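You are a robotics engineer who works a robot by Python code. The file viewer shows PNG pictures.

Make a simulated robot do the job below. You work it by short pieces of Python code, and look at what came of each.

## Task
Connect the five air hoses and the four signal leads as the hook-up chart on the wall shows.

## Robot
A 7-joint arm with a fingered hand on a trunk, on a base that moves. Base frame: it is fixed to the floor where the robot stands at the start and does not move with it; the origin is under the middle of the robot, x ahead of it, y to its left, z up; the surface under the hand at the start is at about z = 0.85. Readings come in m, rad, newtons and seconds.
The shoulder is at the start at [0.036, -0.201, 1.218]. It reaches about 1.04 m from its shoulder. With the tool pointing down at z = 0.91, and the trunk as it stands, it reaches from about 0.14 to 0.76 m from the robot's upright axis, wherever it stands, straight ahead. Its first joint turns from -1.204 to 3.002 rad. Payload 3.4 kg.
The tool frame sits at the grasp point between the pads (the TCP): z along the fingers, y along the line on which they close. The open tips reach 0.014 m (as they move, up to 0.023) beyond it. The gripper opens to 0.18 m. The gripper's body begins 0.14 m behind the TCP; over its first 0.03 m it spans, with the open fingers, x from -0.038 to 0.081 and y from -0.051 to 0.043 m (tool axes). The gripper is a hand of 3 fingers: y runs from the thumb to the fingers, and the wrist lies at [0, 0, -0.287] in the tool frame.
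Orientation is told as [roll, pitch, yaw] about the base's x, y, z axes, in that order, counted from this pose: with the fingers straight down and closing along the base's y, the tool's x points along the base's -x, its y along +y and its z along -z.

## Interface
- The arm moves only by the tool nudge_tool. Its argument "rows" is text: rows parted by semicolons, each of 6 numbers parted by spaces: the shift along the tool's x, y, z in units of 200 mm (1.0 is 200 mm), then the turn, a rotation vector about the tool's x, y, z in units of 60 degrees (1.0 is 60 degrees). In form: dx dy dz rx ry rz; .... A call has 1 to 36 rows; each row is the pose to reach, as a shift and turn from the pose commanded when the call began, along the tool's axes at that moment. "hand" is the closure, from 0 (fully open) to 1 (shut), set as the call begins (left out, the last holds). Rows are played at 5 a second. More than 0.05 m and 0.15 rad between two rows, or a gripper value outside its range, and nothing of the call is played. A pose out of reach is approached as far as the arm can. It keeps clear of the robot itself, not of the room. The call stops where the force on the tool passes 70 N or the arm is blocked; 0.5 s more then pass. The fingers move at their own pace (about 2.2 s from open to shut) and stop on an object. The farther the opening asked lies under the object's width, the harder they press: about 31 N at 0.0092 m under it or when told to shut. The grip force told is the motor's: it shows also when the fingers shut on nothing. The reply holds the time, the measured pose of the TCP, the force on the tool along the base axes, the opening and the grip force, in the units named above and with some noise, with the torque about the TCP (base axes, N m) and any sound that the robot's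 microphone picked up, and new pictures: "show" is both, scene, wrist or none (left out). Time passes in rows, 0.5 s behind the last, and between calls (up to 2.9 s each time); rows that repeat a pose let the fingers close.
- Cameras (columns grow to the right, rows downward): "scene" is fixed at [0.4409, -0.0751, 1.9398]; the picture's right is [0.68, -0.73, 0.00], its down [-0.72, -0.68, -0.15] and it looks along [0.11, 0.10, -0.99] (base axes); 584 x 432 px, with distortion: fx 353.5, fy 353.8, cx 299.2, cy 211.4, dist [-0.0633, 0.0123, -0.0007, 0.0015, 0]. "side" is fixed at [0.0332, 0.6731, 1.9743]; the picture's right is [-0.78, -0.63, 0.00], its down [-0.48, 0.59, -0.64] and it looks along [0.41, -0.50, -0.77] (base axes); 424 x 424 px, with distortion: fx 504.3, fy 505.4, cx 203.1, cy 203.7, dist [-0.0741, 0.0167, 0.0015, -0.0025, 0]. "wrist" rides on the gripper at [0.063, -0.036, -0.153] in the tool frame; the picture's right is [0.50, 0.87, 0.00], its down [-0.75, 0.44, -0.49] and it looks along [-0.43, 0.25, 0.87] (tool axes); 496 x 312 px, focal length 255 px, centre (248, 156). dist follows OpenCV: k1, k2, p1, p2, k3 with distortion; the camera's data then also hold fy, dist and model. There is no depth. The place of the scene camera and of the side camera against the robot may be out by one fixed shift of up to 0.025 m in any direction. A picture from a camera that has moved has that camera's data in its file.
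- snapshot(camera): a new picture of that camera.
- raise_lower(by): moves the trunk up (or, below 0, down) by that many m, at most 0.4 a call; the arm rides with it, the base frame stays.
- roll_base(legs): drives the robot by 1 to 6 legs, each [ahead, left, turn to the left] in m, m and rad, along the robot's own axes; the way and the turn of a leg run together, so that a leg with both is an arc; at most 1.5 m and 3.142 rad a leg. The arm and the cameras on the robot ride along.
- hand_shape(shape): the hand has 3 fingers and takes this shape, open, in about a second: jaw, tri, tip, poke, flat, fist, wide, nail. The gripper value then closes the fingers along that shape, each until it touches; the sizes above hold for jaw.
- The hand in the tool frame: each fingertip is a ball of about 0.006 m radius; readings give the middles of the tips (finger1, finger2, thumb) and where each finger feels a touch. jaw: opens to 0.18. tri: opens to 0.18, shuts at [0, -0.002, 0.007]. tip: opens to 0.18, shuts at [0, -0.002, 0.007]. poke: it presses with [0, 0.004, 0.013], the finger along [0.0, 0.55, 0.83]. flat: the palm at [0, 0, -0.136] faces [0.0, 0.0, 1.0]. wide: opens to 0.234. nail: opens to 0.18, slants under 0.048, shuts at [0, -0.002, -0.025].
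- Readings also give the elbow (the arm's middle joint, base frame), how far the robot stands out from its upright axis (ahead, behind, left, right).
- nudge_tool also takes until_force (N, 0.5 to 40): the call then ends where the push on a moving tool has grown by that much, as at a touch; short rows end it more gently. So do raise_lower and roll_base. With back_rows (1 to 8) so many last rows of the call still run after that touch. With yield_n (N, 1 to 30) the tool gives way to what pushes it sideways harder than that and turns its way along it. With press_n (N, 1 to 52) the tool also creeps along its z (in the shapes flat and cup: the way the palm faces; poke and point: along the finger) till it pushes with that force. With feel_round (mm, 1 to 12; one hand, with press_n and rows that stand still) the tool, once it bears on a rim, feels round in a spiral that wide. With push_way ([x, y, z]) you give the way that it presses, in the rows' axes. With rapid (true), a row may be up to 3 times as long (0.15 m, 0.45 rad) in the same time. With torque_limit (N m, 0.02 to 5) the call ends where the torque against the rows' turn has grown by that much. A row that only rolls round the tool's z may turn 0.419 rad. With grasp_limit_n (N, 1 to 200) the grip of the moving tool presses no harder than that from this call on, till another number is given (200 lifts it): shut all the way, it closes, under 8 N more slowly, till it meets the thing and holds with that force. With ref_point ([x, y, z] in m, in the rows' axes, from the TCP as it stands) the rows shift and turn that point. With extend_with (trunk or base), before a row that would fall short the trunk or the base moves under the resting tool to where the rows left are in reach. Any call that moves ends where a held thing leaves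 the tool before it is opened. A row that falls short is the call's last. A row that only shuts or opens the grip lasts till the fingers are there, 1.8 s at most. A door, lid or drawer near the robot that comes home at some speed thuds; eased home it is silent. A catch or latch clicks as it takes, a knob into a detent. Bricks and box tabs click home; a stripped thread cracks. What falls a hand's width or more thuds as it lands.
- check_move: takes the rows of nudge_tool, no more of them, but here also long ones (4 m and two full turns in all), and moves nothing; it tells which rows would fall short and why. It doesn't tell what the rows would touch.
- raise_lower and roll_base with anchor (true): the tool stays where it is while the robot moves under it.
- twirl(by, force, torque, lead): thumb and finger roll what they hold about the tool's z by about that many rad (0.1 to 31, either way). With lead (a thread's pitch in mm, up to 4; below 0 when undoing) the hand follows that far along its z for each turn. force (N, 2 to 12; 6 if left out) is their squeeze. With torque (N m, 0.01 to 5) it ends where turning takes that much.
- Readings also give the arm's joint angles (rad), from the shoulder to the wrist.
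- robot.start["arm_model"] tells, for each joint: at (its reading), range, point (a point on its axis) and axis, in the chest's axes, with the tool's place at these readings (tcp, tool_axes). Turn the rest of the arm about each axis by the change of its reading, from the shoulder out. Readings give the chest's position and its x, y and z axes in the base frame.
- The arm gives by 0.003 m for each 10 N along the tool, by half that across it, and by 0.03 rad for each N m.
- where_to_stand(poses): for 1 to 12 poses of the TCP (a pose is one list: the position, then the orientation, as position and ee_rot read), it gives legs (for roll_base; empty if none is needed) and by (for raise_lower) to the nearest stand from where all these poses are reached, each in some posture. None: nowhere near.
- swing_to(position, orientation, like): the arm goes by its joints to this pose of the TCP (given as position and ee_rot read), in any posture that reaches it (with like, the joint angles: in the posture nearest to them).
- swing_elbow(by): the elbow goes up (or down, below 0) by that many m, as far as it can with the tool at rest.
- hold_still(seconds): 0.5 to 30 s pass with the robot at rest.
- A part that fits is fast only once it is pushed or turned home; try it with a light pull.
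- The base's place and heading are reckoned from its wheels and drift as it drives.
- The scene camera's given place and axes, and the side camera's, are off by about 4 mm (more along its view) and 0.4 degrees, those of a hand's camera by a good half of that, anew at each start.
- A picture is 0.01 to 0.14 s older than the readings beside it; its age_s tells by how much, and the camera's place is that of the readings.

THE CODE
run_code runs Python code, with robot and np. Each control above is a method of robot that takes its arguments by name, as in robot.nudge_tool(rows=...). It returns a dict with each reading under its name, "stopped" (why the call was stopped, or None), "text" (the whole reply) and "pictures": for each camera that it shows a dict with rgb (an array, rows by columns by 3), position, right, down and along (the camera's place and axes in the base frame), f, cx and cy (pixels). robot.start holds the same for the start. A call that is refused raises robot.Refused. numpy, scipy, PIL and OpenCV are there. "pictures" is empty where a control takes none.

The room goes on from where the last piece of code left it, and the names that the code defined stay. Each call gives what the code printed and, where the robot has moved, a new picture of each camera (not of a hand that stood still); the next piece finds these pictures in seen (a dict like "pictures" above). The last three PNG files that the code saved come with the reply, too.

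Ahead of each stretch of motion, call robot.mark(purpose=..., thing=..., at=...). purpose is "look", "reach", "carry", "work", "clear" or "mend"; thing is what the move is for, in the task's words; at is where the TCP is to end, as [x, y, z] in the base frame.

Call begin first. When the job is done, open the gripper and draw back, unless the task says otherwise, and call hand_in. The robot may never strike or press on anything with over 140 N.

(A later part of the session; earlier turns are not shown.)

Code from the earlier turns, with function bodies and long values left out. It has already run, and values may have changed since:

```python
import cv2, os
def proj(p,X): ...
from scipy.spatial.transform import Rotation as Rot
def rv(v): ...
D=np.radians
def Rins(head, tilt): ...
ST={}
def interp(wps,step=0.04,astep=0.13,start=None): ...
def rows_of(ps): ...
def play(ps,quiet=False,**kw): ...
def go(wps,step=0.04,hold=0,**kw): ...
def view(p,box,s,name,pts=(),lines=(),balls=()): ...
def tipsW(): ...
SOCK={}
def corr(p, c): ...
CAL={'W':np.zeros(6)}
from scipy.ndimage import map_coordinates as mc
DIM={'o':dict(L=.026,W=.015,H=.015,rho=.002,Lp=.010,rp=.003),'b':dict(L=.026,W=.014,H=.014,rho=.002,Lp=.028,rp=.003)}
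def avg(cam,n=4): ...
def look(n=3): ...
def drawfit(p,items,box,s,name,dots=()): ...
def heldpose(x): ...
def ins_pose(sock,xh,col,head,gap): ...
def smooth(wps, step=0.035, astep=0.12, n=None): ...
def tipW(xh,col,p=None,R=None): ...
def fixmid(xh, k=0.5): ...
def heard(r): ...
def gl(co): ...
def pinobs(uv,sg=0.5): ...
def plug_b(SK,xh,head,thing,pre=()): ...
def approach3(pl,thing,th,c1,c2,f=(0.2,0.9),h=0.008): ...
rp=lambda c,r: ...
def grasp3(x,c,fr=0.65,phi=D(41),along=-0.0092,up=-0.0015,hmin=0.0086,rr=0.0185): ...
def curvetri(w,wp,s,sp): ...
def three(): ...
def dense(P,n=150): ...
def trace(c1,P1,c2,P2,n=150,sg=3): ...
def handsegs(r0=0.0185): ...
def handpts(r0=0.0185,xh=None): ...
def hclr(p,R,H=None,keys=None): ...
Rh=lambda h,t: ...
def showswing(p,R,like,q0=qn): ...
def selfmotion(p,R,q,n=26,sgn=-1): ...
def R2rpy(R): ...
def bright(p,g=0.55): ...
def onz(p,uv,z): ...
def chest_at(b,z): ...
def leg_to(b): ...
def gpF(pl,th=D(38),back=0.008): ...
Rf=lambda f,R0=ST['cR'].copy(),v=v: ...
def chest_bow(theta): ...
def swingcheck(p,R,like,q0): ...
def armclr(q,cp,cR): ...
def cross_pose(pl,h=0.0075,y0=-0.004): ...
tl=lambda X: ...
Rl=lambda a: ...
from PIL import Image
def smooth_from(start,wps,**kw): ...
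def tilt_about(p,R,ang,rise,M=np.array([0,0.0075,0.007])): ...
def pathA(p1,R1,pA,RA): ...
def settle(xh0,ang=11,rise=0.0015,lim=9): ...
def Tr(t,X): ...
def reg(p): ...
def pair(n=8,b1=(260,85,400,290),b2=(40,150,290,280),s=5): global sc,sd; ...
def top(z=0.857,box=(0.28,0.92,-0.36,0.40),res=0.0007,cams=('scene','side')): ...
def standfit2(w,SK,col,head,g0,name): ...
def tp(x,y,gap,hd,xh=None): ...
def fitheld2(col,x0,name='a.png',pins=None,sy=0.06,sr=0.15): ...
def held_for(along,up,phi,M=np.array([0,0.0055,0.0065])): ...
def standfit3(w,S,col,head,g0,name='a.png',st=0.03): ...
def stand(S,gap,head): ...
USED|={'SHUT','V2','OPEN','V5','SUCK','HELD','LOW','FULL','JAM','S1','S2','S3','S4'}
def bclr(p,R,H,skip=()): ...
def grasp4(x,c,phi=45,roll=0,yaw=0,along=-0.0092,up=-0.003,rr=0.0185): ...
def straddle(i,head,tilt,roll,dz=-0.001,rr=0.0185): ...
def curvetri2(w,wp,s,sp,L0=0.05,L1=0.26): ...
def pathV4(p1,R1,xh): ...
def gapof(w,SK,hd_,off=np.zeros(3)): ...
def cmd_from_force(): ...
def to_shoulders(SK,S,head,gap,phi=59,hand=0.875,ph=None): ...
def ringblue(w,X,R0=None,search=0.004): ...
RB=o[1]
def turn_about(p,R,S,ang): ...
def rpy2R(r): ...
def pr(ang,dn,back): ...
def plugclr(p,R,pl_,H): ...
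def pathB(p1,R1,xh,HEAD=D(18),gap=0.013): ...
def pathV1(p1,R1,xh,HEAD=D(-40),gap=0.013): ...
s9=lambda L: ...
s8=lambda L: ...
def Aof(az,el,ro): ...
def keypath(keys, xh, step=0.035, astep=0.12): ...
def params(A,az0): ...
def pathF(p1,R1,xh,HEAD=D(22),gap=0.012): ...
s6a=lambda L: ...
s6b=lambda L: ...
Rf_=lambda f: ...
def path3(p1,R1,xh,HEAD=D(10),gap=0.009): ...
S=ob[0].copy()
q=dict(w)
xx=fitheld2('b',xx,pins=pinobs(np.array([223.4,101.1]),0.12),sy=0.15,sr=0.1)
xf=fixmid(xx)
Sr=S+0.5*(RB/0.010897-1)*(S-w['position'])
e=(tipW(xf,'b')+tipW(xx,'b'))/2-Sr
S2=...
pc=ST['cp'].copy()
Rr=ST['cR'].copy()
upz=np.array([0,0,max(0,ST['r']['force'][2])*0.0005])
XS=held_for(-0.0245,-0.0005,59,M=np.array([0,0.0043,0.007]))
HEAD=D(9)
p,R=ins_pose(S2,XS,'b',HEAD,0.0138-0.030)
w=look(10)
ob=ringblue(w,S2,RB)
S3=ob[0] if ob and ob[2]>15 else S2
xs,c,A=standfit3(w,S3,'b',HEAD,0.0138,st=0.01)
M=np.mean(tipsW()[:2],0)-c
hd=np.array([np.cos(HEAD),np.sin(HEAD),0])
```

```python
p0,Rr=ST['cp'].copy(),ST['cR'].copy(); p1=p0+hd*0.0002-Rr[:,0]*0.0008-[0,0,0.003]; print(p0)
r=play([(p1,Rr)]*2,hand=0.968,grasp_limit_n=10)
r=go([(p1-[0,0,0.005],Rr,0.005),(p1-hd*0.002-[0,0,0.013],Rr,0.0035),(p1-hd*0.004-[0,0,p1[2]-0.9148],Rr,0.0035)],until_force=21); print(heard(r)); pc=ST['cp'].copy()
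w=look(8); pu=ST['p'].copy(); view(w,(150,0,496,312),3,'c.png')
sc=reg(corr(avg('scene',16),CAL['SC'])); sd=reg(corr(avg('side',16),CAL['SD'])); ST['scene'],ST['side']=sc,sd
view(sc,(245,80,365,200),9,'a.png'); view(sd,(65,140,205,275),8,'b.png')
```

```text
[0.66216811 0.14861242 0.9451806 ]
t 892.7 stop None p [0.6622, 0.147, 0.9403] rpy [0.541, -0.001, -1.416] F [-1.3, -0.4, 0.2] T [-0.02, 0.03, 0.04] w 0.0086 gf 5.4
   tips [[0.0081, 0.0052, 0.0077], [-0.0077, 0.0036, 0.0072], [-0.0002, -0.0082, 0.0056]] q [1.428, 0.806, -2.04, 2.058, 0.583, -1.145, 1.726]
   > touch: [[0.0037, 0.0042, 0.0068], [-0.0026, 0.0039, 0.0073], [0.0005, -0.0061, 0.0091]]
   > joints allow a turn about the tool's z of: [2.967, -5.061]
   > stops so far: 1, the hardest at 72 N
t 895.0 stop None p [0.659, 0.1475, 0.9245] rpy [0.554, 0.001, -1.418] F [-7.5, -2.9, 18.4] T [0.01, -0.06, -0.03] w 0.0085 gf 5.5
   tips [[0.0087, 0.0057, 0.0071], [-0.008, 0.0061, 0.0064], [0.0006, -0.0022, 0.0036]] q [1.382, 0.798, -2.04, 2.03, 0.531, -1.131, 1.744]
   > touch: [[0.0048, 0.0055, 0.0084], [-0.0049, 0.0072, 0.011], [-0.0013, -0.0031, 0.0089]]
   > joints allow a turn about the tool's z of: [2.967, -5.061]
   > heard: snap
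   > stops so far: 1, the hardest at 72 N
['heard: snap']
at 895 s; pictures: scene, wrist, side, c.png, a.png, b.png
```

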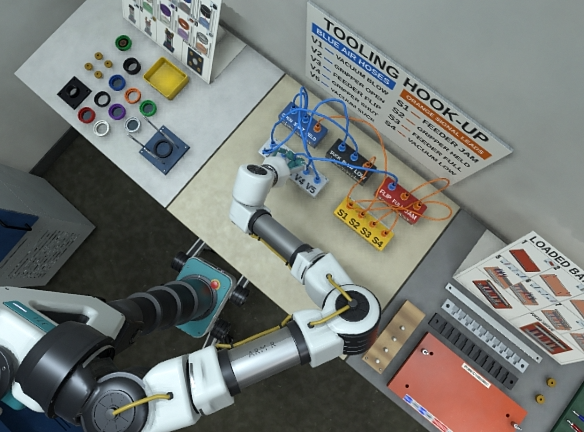

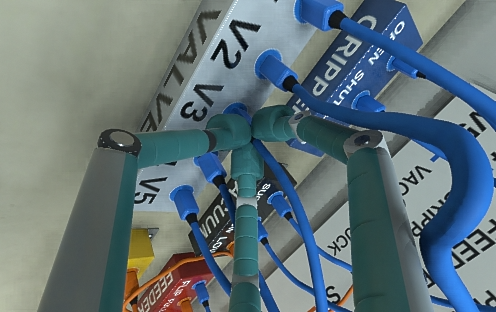

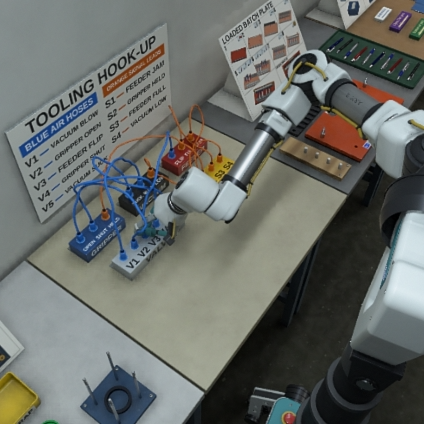

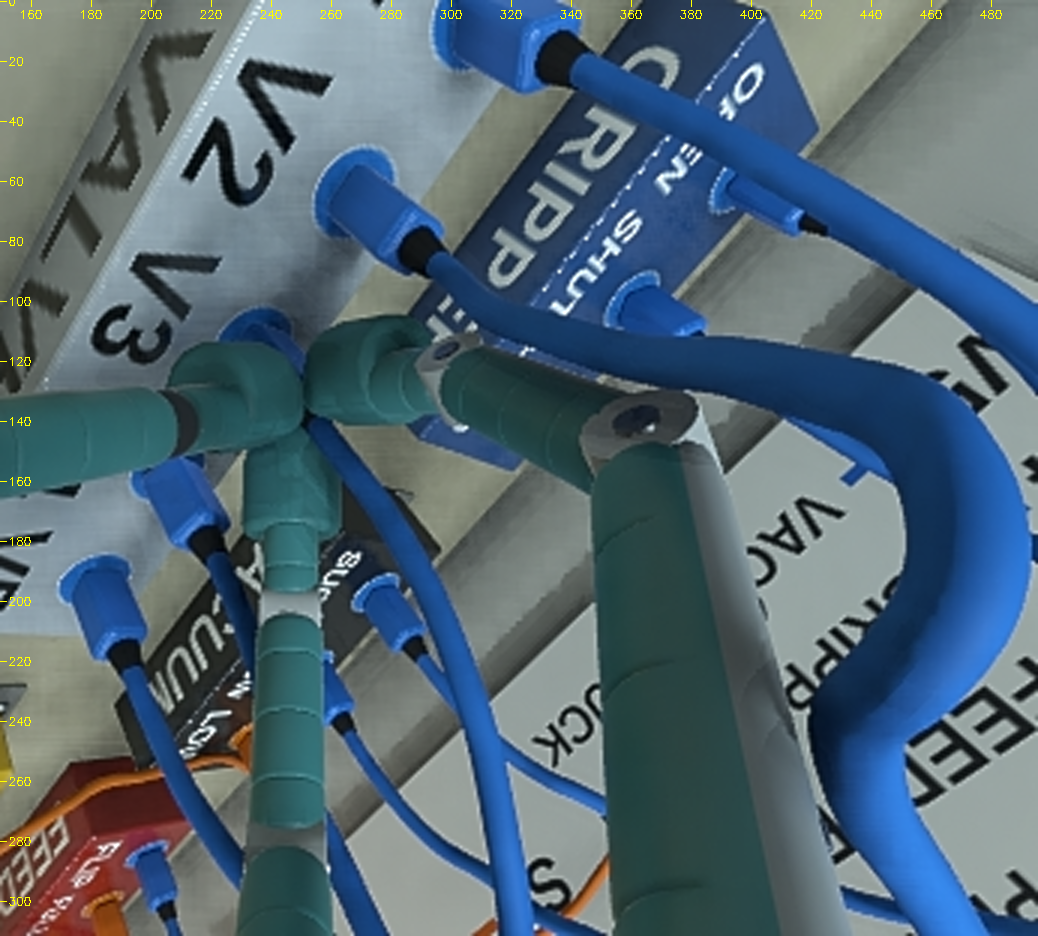

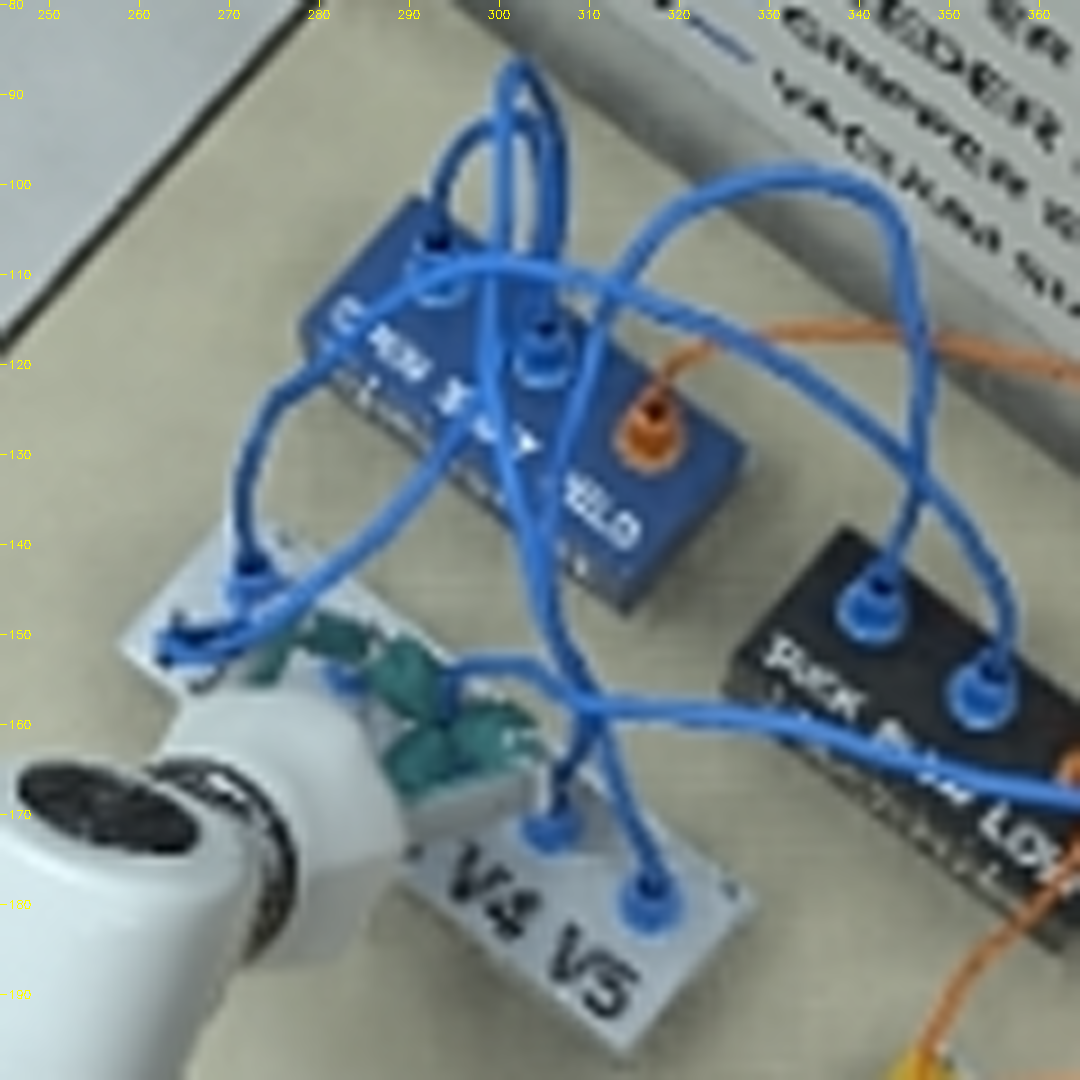

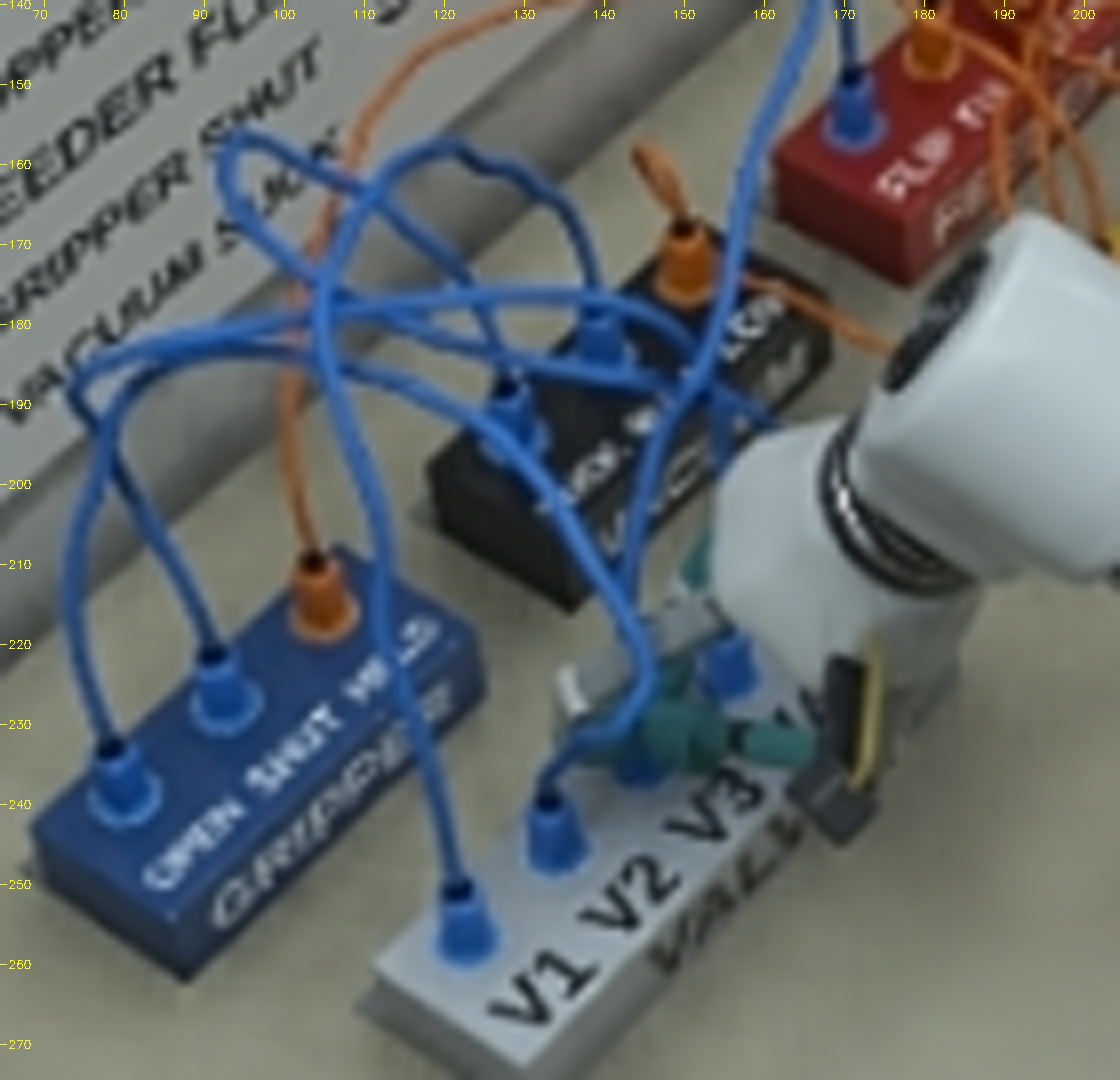

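```python
USED.add('V3'); ST['cp']=pc.copy(); ST['cR']=Rr.copy()
robot.mark(purpose="clear",thing="air hose plug in V3",at=[0.59,0.105,0.955])
r=play([(pu+[-0.001,0,-0.003],Rr),(pu+[-0.001,0,0.004],Rr),(pu-hd*0.006+[0,0,0.010],Rr)],hand=0.88,grasp_limit_n=12); print(heard(r))
ps=smooth([(pu-hd*0.028+[0,0,0.02],Rr),(np.array([0.615,0.118,0.95]),Rr),(np.array([0.585,0.103,0.955]),Rr)],step=0.012)
r=play(ps,until_force=5); print(heard(r)); w=look(16); view(w,(0,0,496,312),2,'a.png')
```

```text
t 896.3 stop None p [0.6527, 0.1482, 0.933] rpy [0.54, -0.003, -1.418] F [-0.1, 0.2, 0.5] T [0.03, -0.03, -0.01] w 0.0226 gf 0.1
   tips [[0.015, 0.0093, 0.0077], [-0.0152, 0.0086, 0.0083], [0.0, -0.0164, 0.0067]] q [1.405, 0.806, -2.044, 2.066, 0.552, -1.154, 1.747]
   > joints allow a turn about the tool's z of: [2.967, -5.061]
   > stops so far: 1, the hardest at 72 N
[]
t 900.2 stop None p [0.5858, 0.1046, 0.9538] rpy [0.54, -0.001, -1.42] F [-0.3, -0.3, 0.1] T [0.01, 0.01, -0.03] w 0.0224 gf 0.1
   tips [[0.015, 0.0093, 0.0077], [-0.0152, 0.0086, 0.0083], [0.0, -0.0164, 0.0067]] q [1.403, 0.97, -2.08, 2.318, 0.452, -1.253, 1.787]
   > joints allow a turn about the tool's z of: [2.793, -5.061]
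   > stops so far: 1, the hardest at 72 N
[]
at 900 s; pictures: scene, wrist, side, a.png
```

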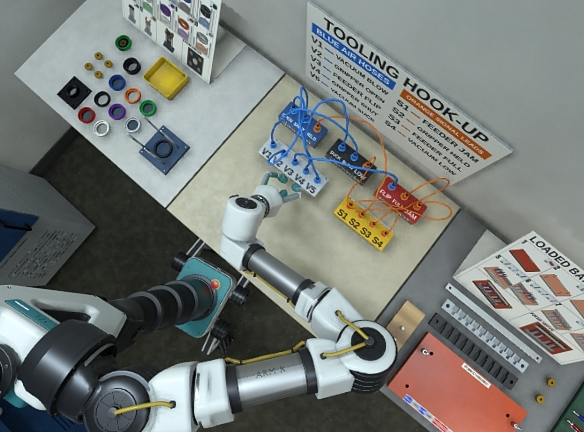

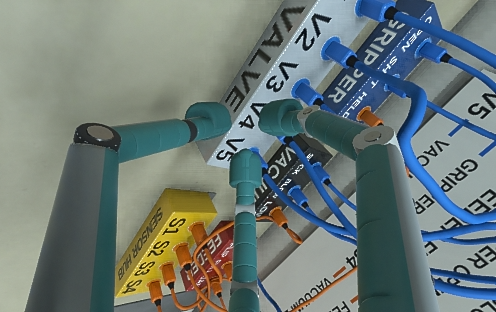

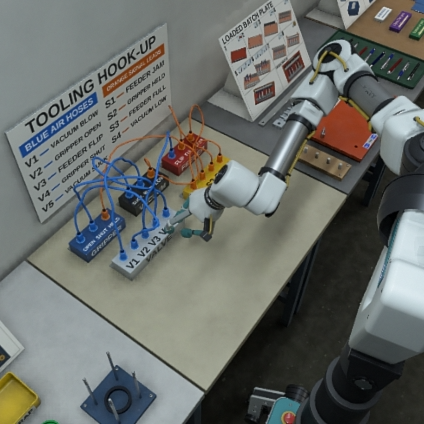

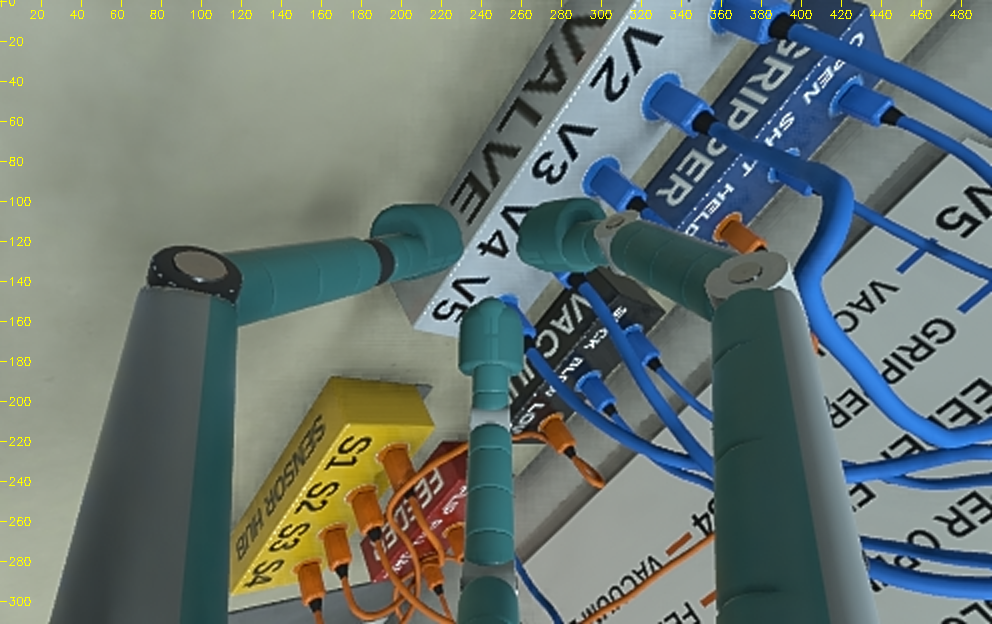

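```python
w=look(24)
def gapblue(w,SK,hd_):
    ob=ringblue(w,SOCK[SK]+[0.001,0.001,0],RB)
    if ob is None: print(SK,'no ring'); return None
    print(SK,((ob[0]-SOCK[SK])*1e3).round(1),ob[2],end='  '); x,c,A=standfit3(w,ob[0],'b',D(hd_),0.0,st=0.001,name=None); return c,A,DIM['b']
it=[gapblue(w,'V2',4),gapblue(w,'V3',8)]
for SK,hd_ in (('OPEN',4),('BLOW',10),('SUCK',5)):
    try: x,c,A=gapof(w,SK,hd_,np.array([0.001,0.001,0])); it.append((c,A,DIM['b']))
    except Exception as e: print(SK,e)
drawfit(w,[i for i in it if i],(280,0,460,135),6,'a.png'); view(w,(110,150,340,312),5,'b.png')
```

```text
V2 [0.7 1.2 0. ] 49  gap mm 0.1 head/tilt [ 3.3 -0.1 -0. ] rms 1.05 tips [[-50.2, 69.7, 74.6], [-49.3, 99.8, 72.0], [-37.7, 86.7, 95.6]]
V3 [0.4 1.1 0. ] 46  gap mm 0.5 head/tilt [ 7.1 -0.1  0. ] rms 1.43 tips [[-49.8, 20.7, 76.5], [-48.9, 50.9, 75.9], [-37.4, 36.3, 98.5]]
OPEN [0.68 1.04 0.  ] 48  gap mm -0.0 head/tilt [ 2.1 -0.2 -0. ] rms 0.82 tips [[-49.6, 144.7, 200.5], [-48.7, 174.8, 197.3], [-37.2, 162.2, 221.2]]
BLOW [0.87 0.22 0.  ] 36  gap mm 0.4 head/tilt [24.5 -0.   0. ] rms 1.1 tips [[-50.1, -171.2, 156.0], [-49.2, -142.2, 164.5], [-37.7, -162.9, 181.8]]
SUCK [ 0.81 -0.16  0.  ] 29  gap mm 0.7 head/tilt [31.1 -0.2  0. ] rms 1.31 tips [[-49.8, -145.5, 156.8], [-48.9, -117.7, 168.6], [-37.4, -140.3, 183.4]]
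at 900 s; pictures: a.png, b.png
```

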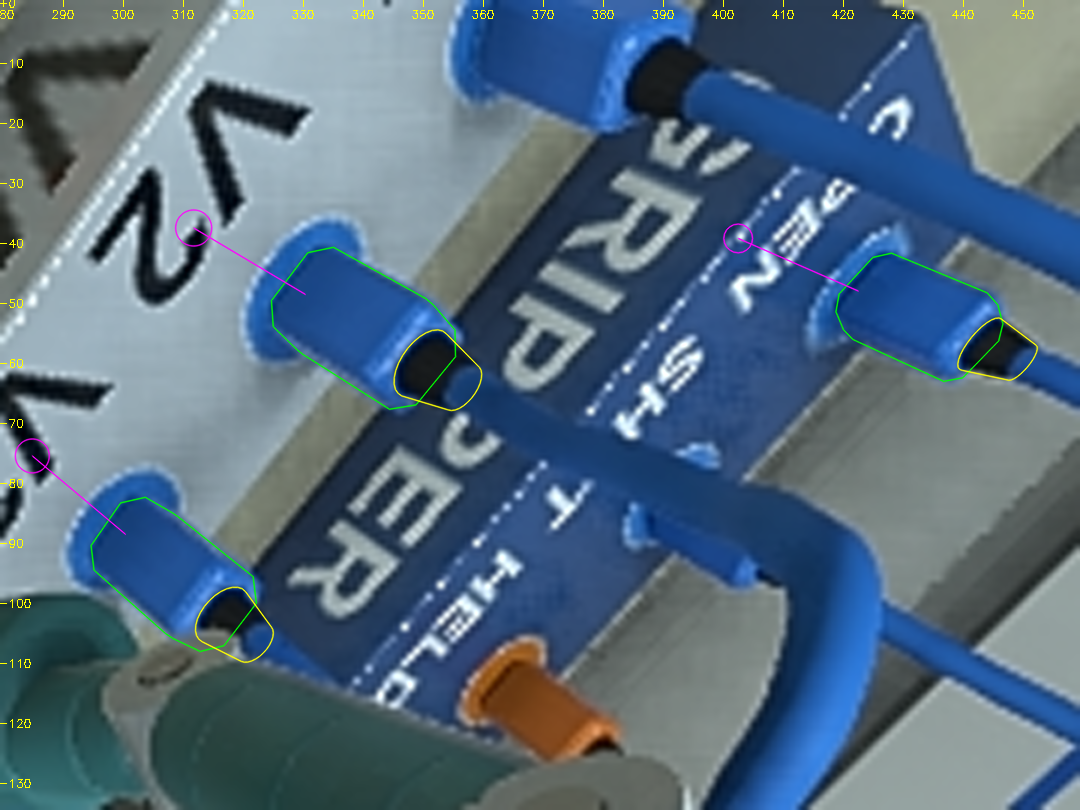

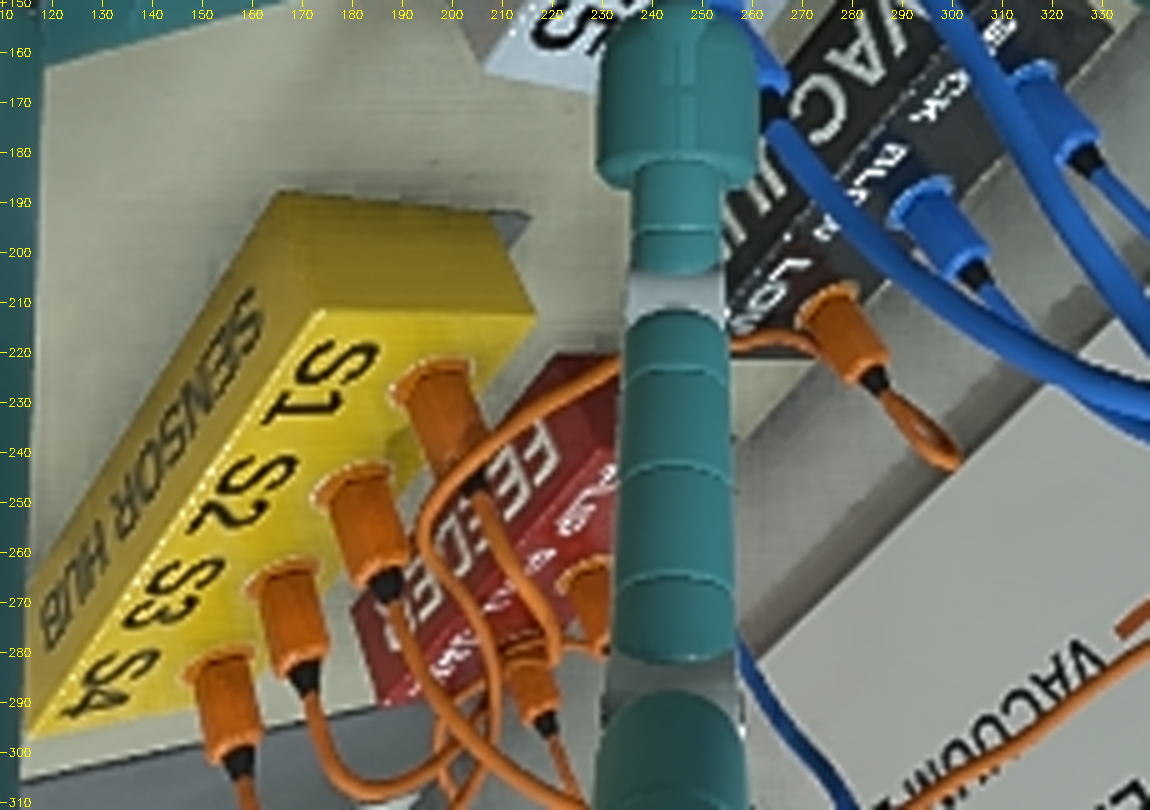

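```python
p0,Rr=ST['cp'].copy(),ST['cR'].copy(); Rn=Rins(D(6),D(20)); pE=np.array([0.49,0.06,1.02])
ps=smooth([(p0+[-0.055,-0.015,0.005],Rr),(pE,Rn)],step=0.022)
t=robot.check_move(rows=rows_of(ps))['text']; print(t[:200],len(ps))
if t.startswith('every row'):
    robot.mark(purpose="clear",thing="air hoses and signal leads, all connected",at=pE.tolist())
    r=play(ps+[ps[-1]]*3,hand=0.0); print(heard(r)); w=look(24); view(w,(150,0,496,312),3,'c.png')
    sc=reg(corr(avg('scene',24),CAL['SC'])); sd=reg(corr(avg('side',24),CAL['SD'])); ST['scene'],ST['side']=sc,sd
    view(sc,(250,75,460,260),6,'a.png'); view(sd,(60,95,245,285),6,'b.png')
```

```text
would fall short: row 6, 7 (row 6: joint 4, 6 at its end (1 is at the shoulder); short by 0.016 m and 0.035 rad; another posture of the arm reaches the last pose; with extend_with the robot looks for  7
at 900 s; pictures: scene, wrist, side
```

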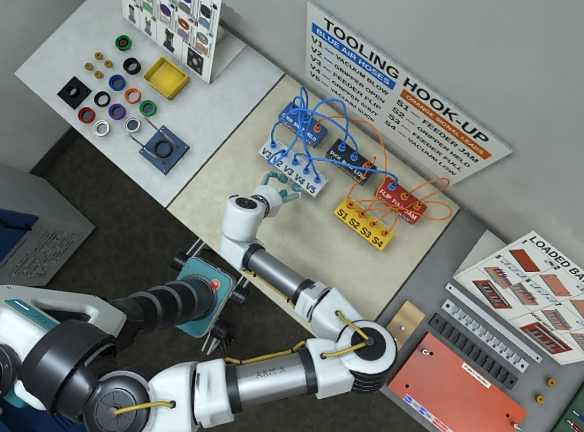

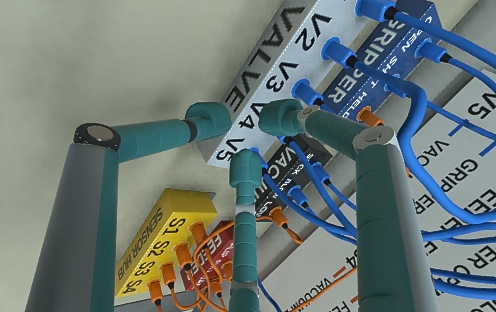

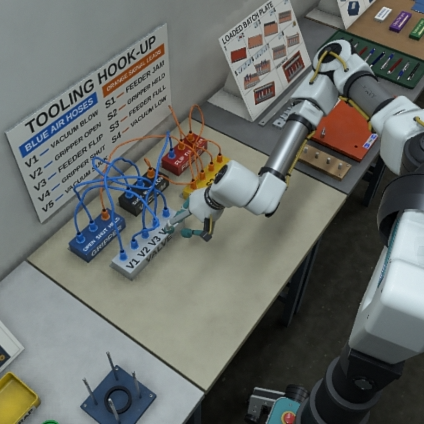

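```python
for pE,Rn in ((np.array([0.47,0.10,0.99]),Rins(D(4),D(12))),(np.array([0.46,0.10,0.99]),Rins(D(4),D(5))),(np.array([0.46,0.10,0.98]),Rins(D(4),D(0)))):
    ps=smooth([(p0+[-0.06,-0.012,0.005],Rr@rv(Rot.from_matrix(Rr.T@Rn).as_rotvec()*0.35)),(pE,Rn)],step=0.02)
    t=robot.check_move(rows=rows_of(ps))['text']; print(t[:120],len(ps))
    if t.startswith('every row'): break
if t.startswith('every row'):
    robot.mark(purpose="clear",thing="air hoses and signal leads, all connected",at=pE.tolist())
    r=play(ps+[ps[-1]]*2,hand=0.0); print(heard(r)); w=look(24); view(w,(150,0,496,312),3,'c.png')
    sc=reg(corr(avg('scene',24),CAL['SC'])); sd=reg(corr(avg('side',24),CAL['SD'])); ST['scene'],ST['side']=sc,sd
    view(sc,(250,75,460,260),6,'a.png'); view(sd,(60,95,245,285),6,'b.png')
```

```text
every row is in reach
fingertips at the last pose, as now bent (base frame): [[0.48, 0.115, 0.983], [0.482, 0.085, 0.983 8
t 903.1 stop None p [0.4715, 0.1005, 0.9898] rpy [0.208, 0.001, -1.503] F [-0.5, 0.3, 0.8] T [-0.02, 0.0, -0.01] w 0.1794 gf 0.0
   tips [[0.0835, 0.0478, 0.0071], [-0.0838, 0.0481, 0.0064], [0.0002, -0.0972, 0.0066]] q [0.81, 0.925, -1.204, 2.512, 0.881, -1.772, 1.604]
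   > mean force: [0.42, -0.23, 0.51]
   > joints allow a turn about the tool's z of: [1.571, -4.538]
   > stops so far: 1, the hardest at 72 N
[]
at 903 s; pictures: scene, wrist, side, c.png, a.png, b.png
```

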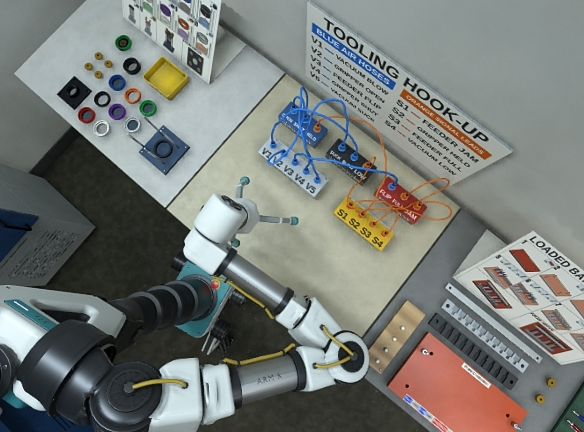

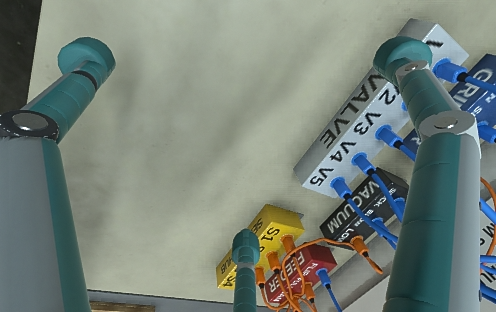

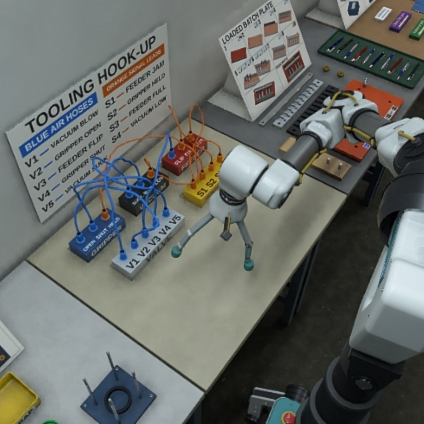

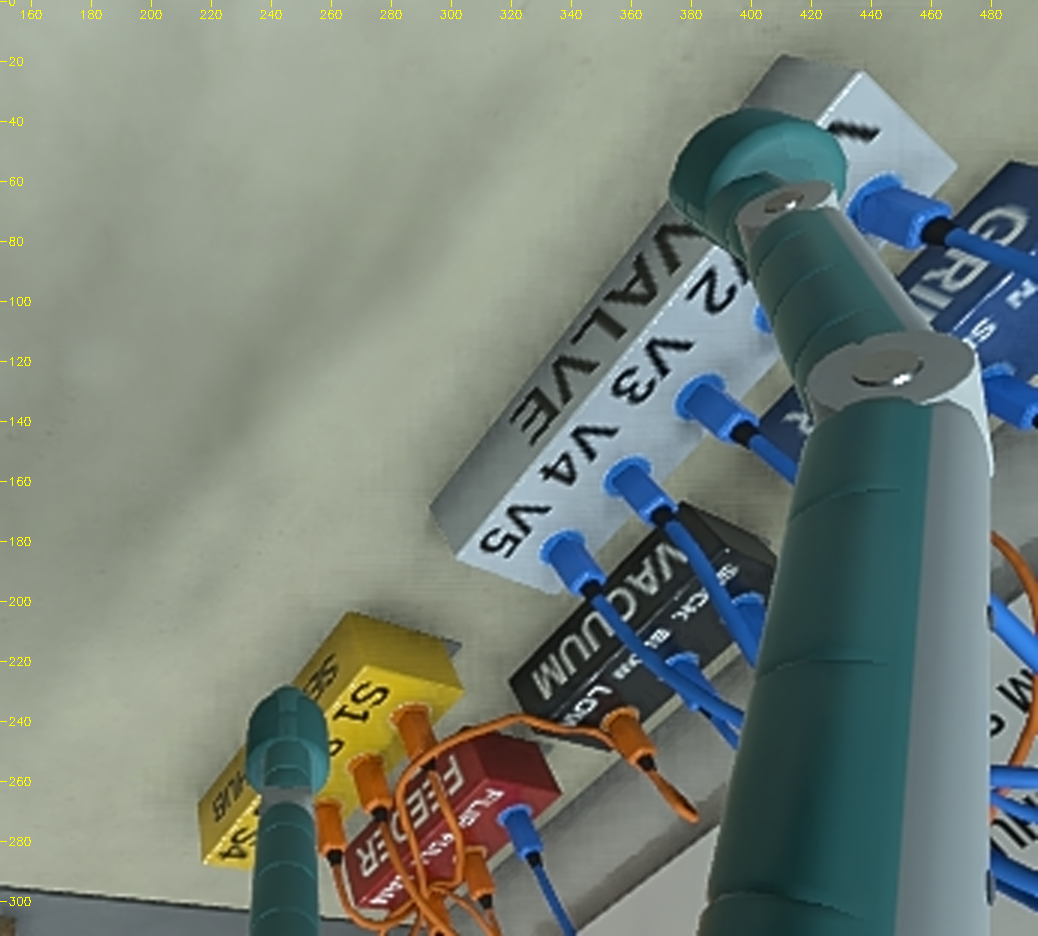

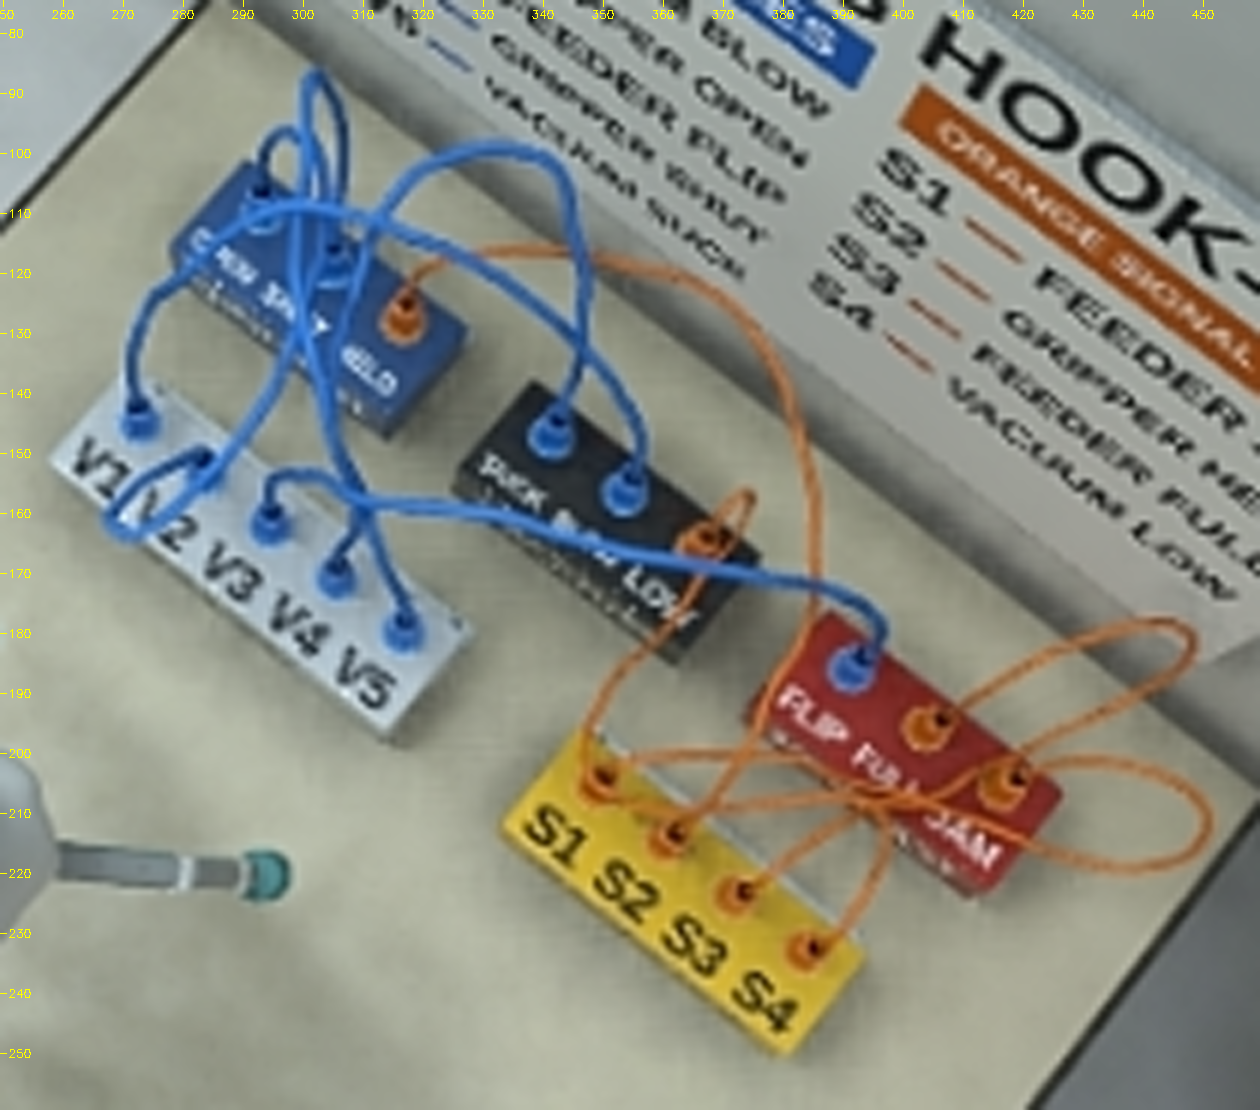

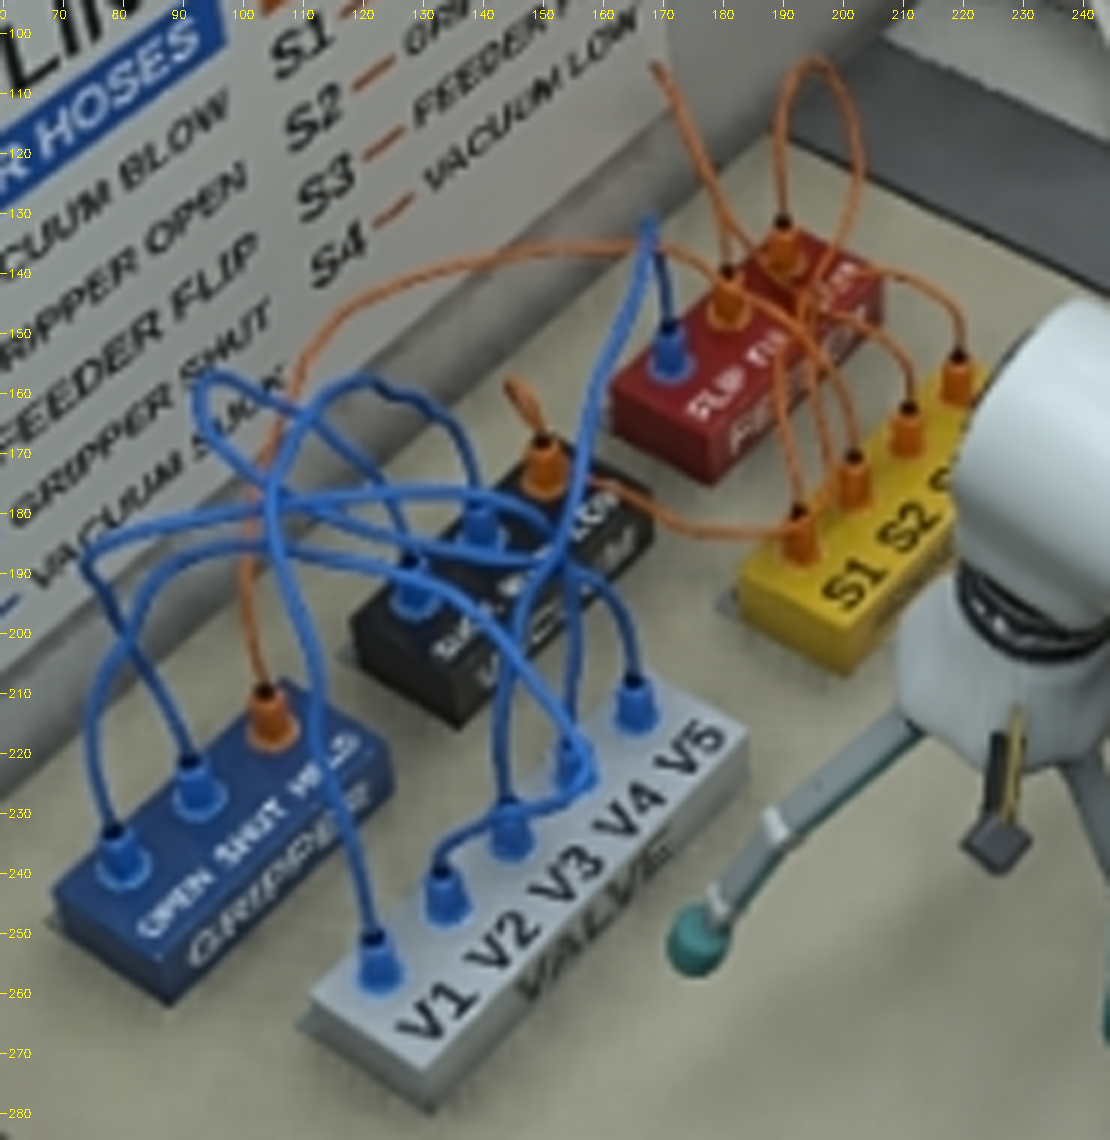

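```python
it=[gapblue(w,'V1',-38),gapblue(w,'V3',8),gapblue(w,'V4',-13),gapblue(w,'V5',5)]
x,c,A=gapof(w,'FLIP',35,np.array([0.001,0.001,0])); it.append((c,A,DIM['b']))
drawfit(w,[i for i in it if i],(300,45,490,300),4,'a.png')
# height of every plug's black collar, from the side camera
im=sd['rgb'].astype(float).max(2); out={}
for n in sorted(USED):
    zs=np.arange(0.022,0.042,0.0002); best=[]
    for dx in (-0.0015,0,0.0015):
        uv=proj(sd,SOCK[n]+np.stack([0*zs+dx,0*zs,zs],1)); best.append(mc(im,[uv[:,1],uv[:,0]],order=3))
    out[n]=round(float(zs[np.mean(best,0).argmin()]*1e3),1)
print(out)
a0=robot.start['pictures']; 
for cam,nm in (('scene','b.png'),('side','c.png')):
    A_=a0[cam]['rgb']; B_=avg(cam,6)['rgb']; d_=np.abs(cv2.GaussianBlur(A_.astype(float),(3,3),0)-cv2.GaussianBlur(B_.astype(float),(3,3),0)).max(2)
    Image.fromarray(np.hstack([A_,B_,np.repeat(np.clip(d_*3,0,255).astype(np.uint8)[...,None],3,2)])).save(nm)
```

```text
V1 [4.  3.5 0. ] 19  gap mm -1.7 head/tilt [-23.7   3.8   0. ] rms 6.89 tips [[-96.6, 103.6, 120.8], [-108.1, 251.4, 43.3], [-73.4, 244.7, 207.3]]
V3 no ring
V4 no ring
V5 no ring
FLIP [ 2.68 -0.65  0.  ] 31  gap mm -6.3 head/tilt [10.3  0.  -0. ] rms 1.13 tips [[-97.9, -355.2, 247.2], [-98.3, -188.9, 265.7], [-68.5, -288.3, 397.6]]
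{'BLOW': 42.0, 'FLIP': 27.4, 'FULL': 29.4, 'HELD': 28.4, 'JAM': 27.6, 'LOW': 27.6, 'OPEN': 26.2, 'S1': 29.2, 'S2': 29.2, 'S3': 26.6, 'S4': 27.2, 'SHUT': 26.6, 'SUCK': 27.8, 'V1': 26.2, 'V2': 26.2, 'V3': 31.2, 'V4': 23.0, 'V5': 26.4}
at 903 s; pictures: a.png, b.png, c.png
```

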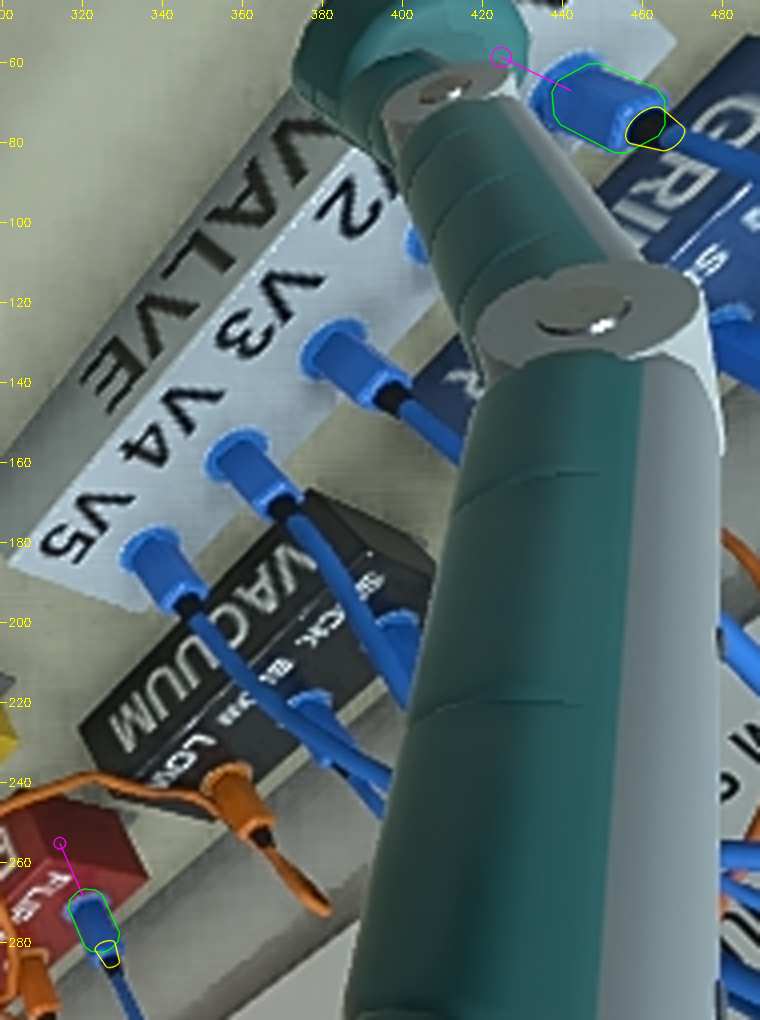

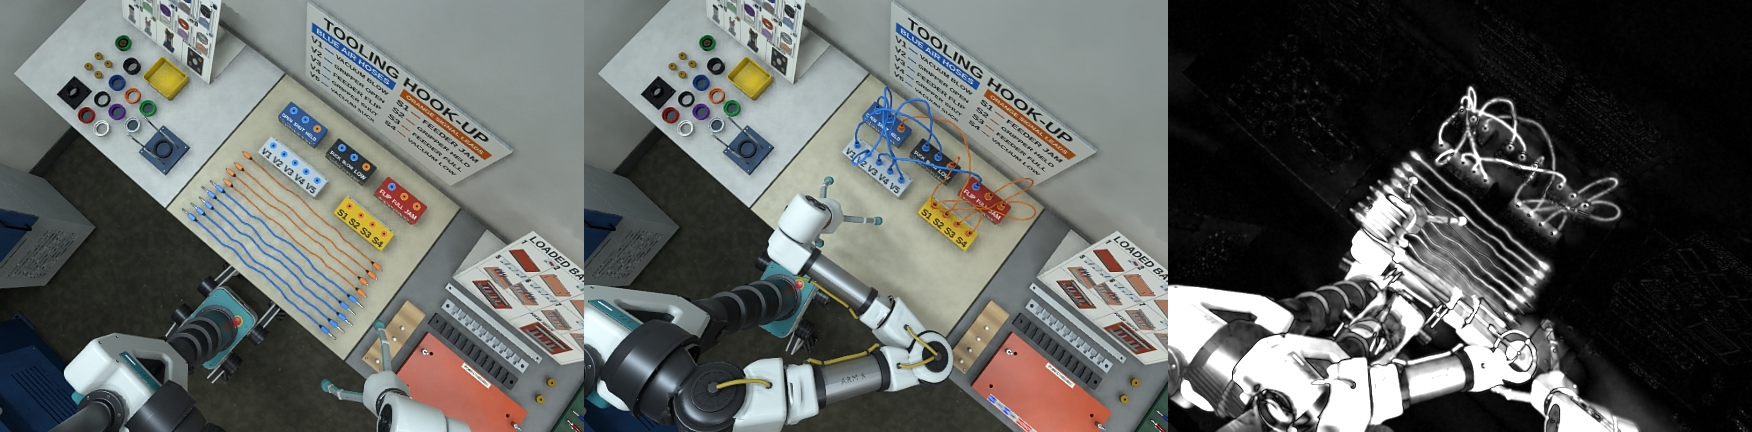

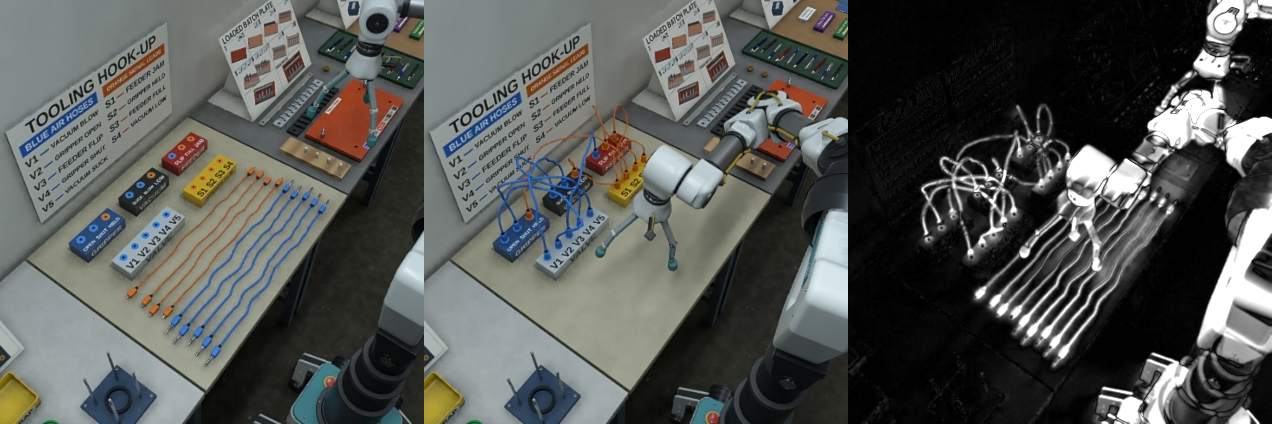

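```python
from PIL import Image
for cam in ("scene","side","wrist"):
    r = robot.snapshot(camera=cam)
    p = r["pictures"][cam]
    im = Image.fromarray(p["rgb"])
    im = im.resize((im.width*2, im.height*2), Image.LANCZOS)
    im.save(f"final_{cam}.png")
print(r["text"])
```

```text
taken
at 903 s; pictures: final_scene.png, final_side.png, final_wrist.png
```

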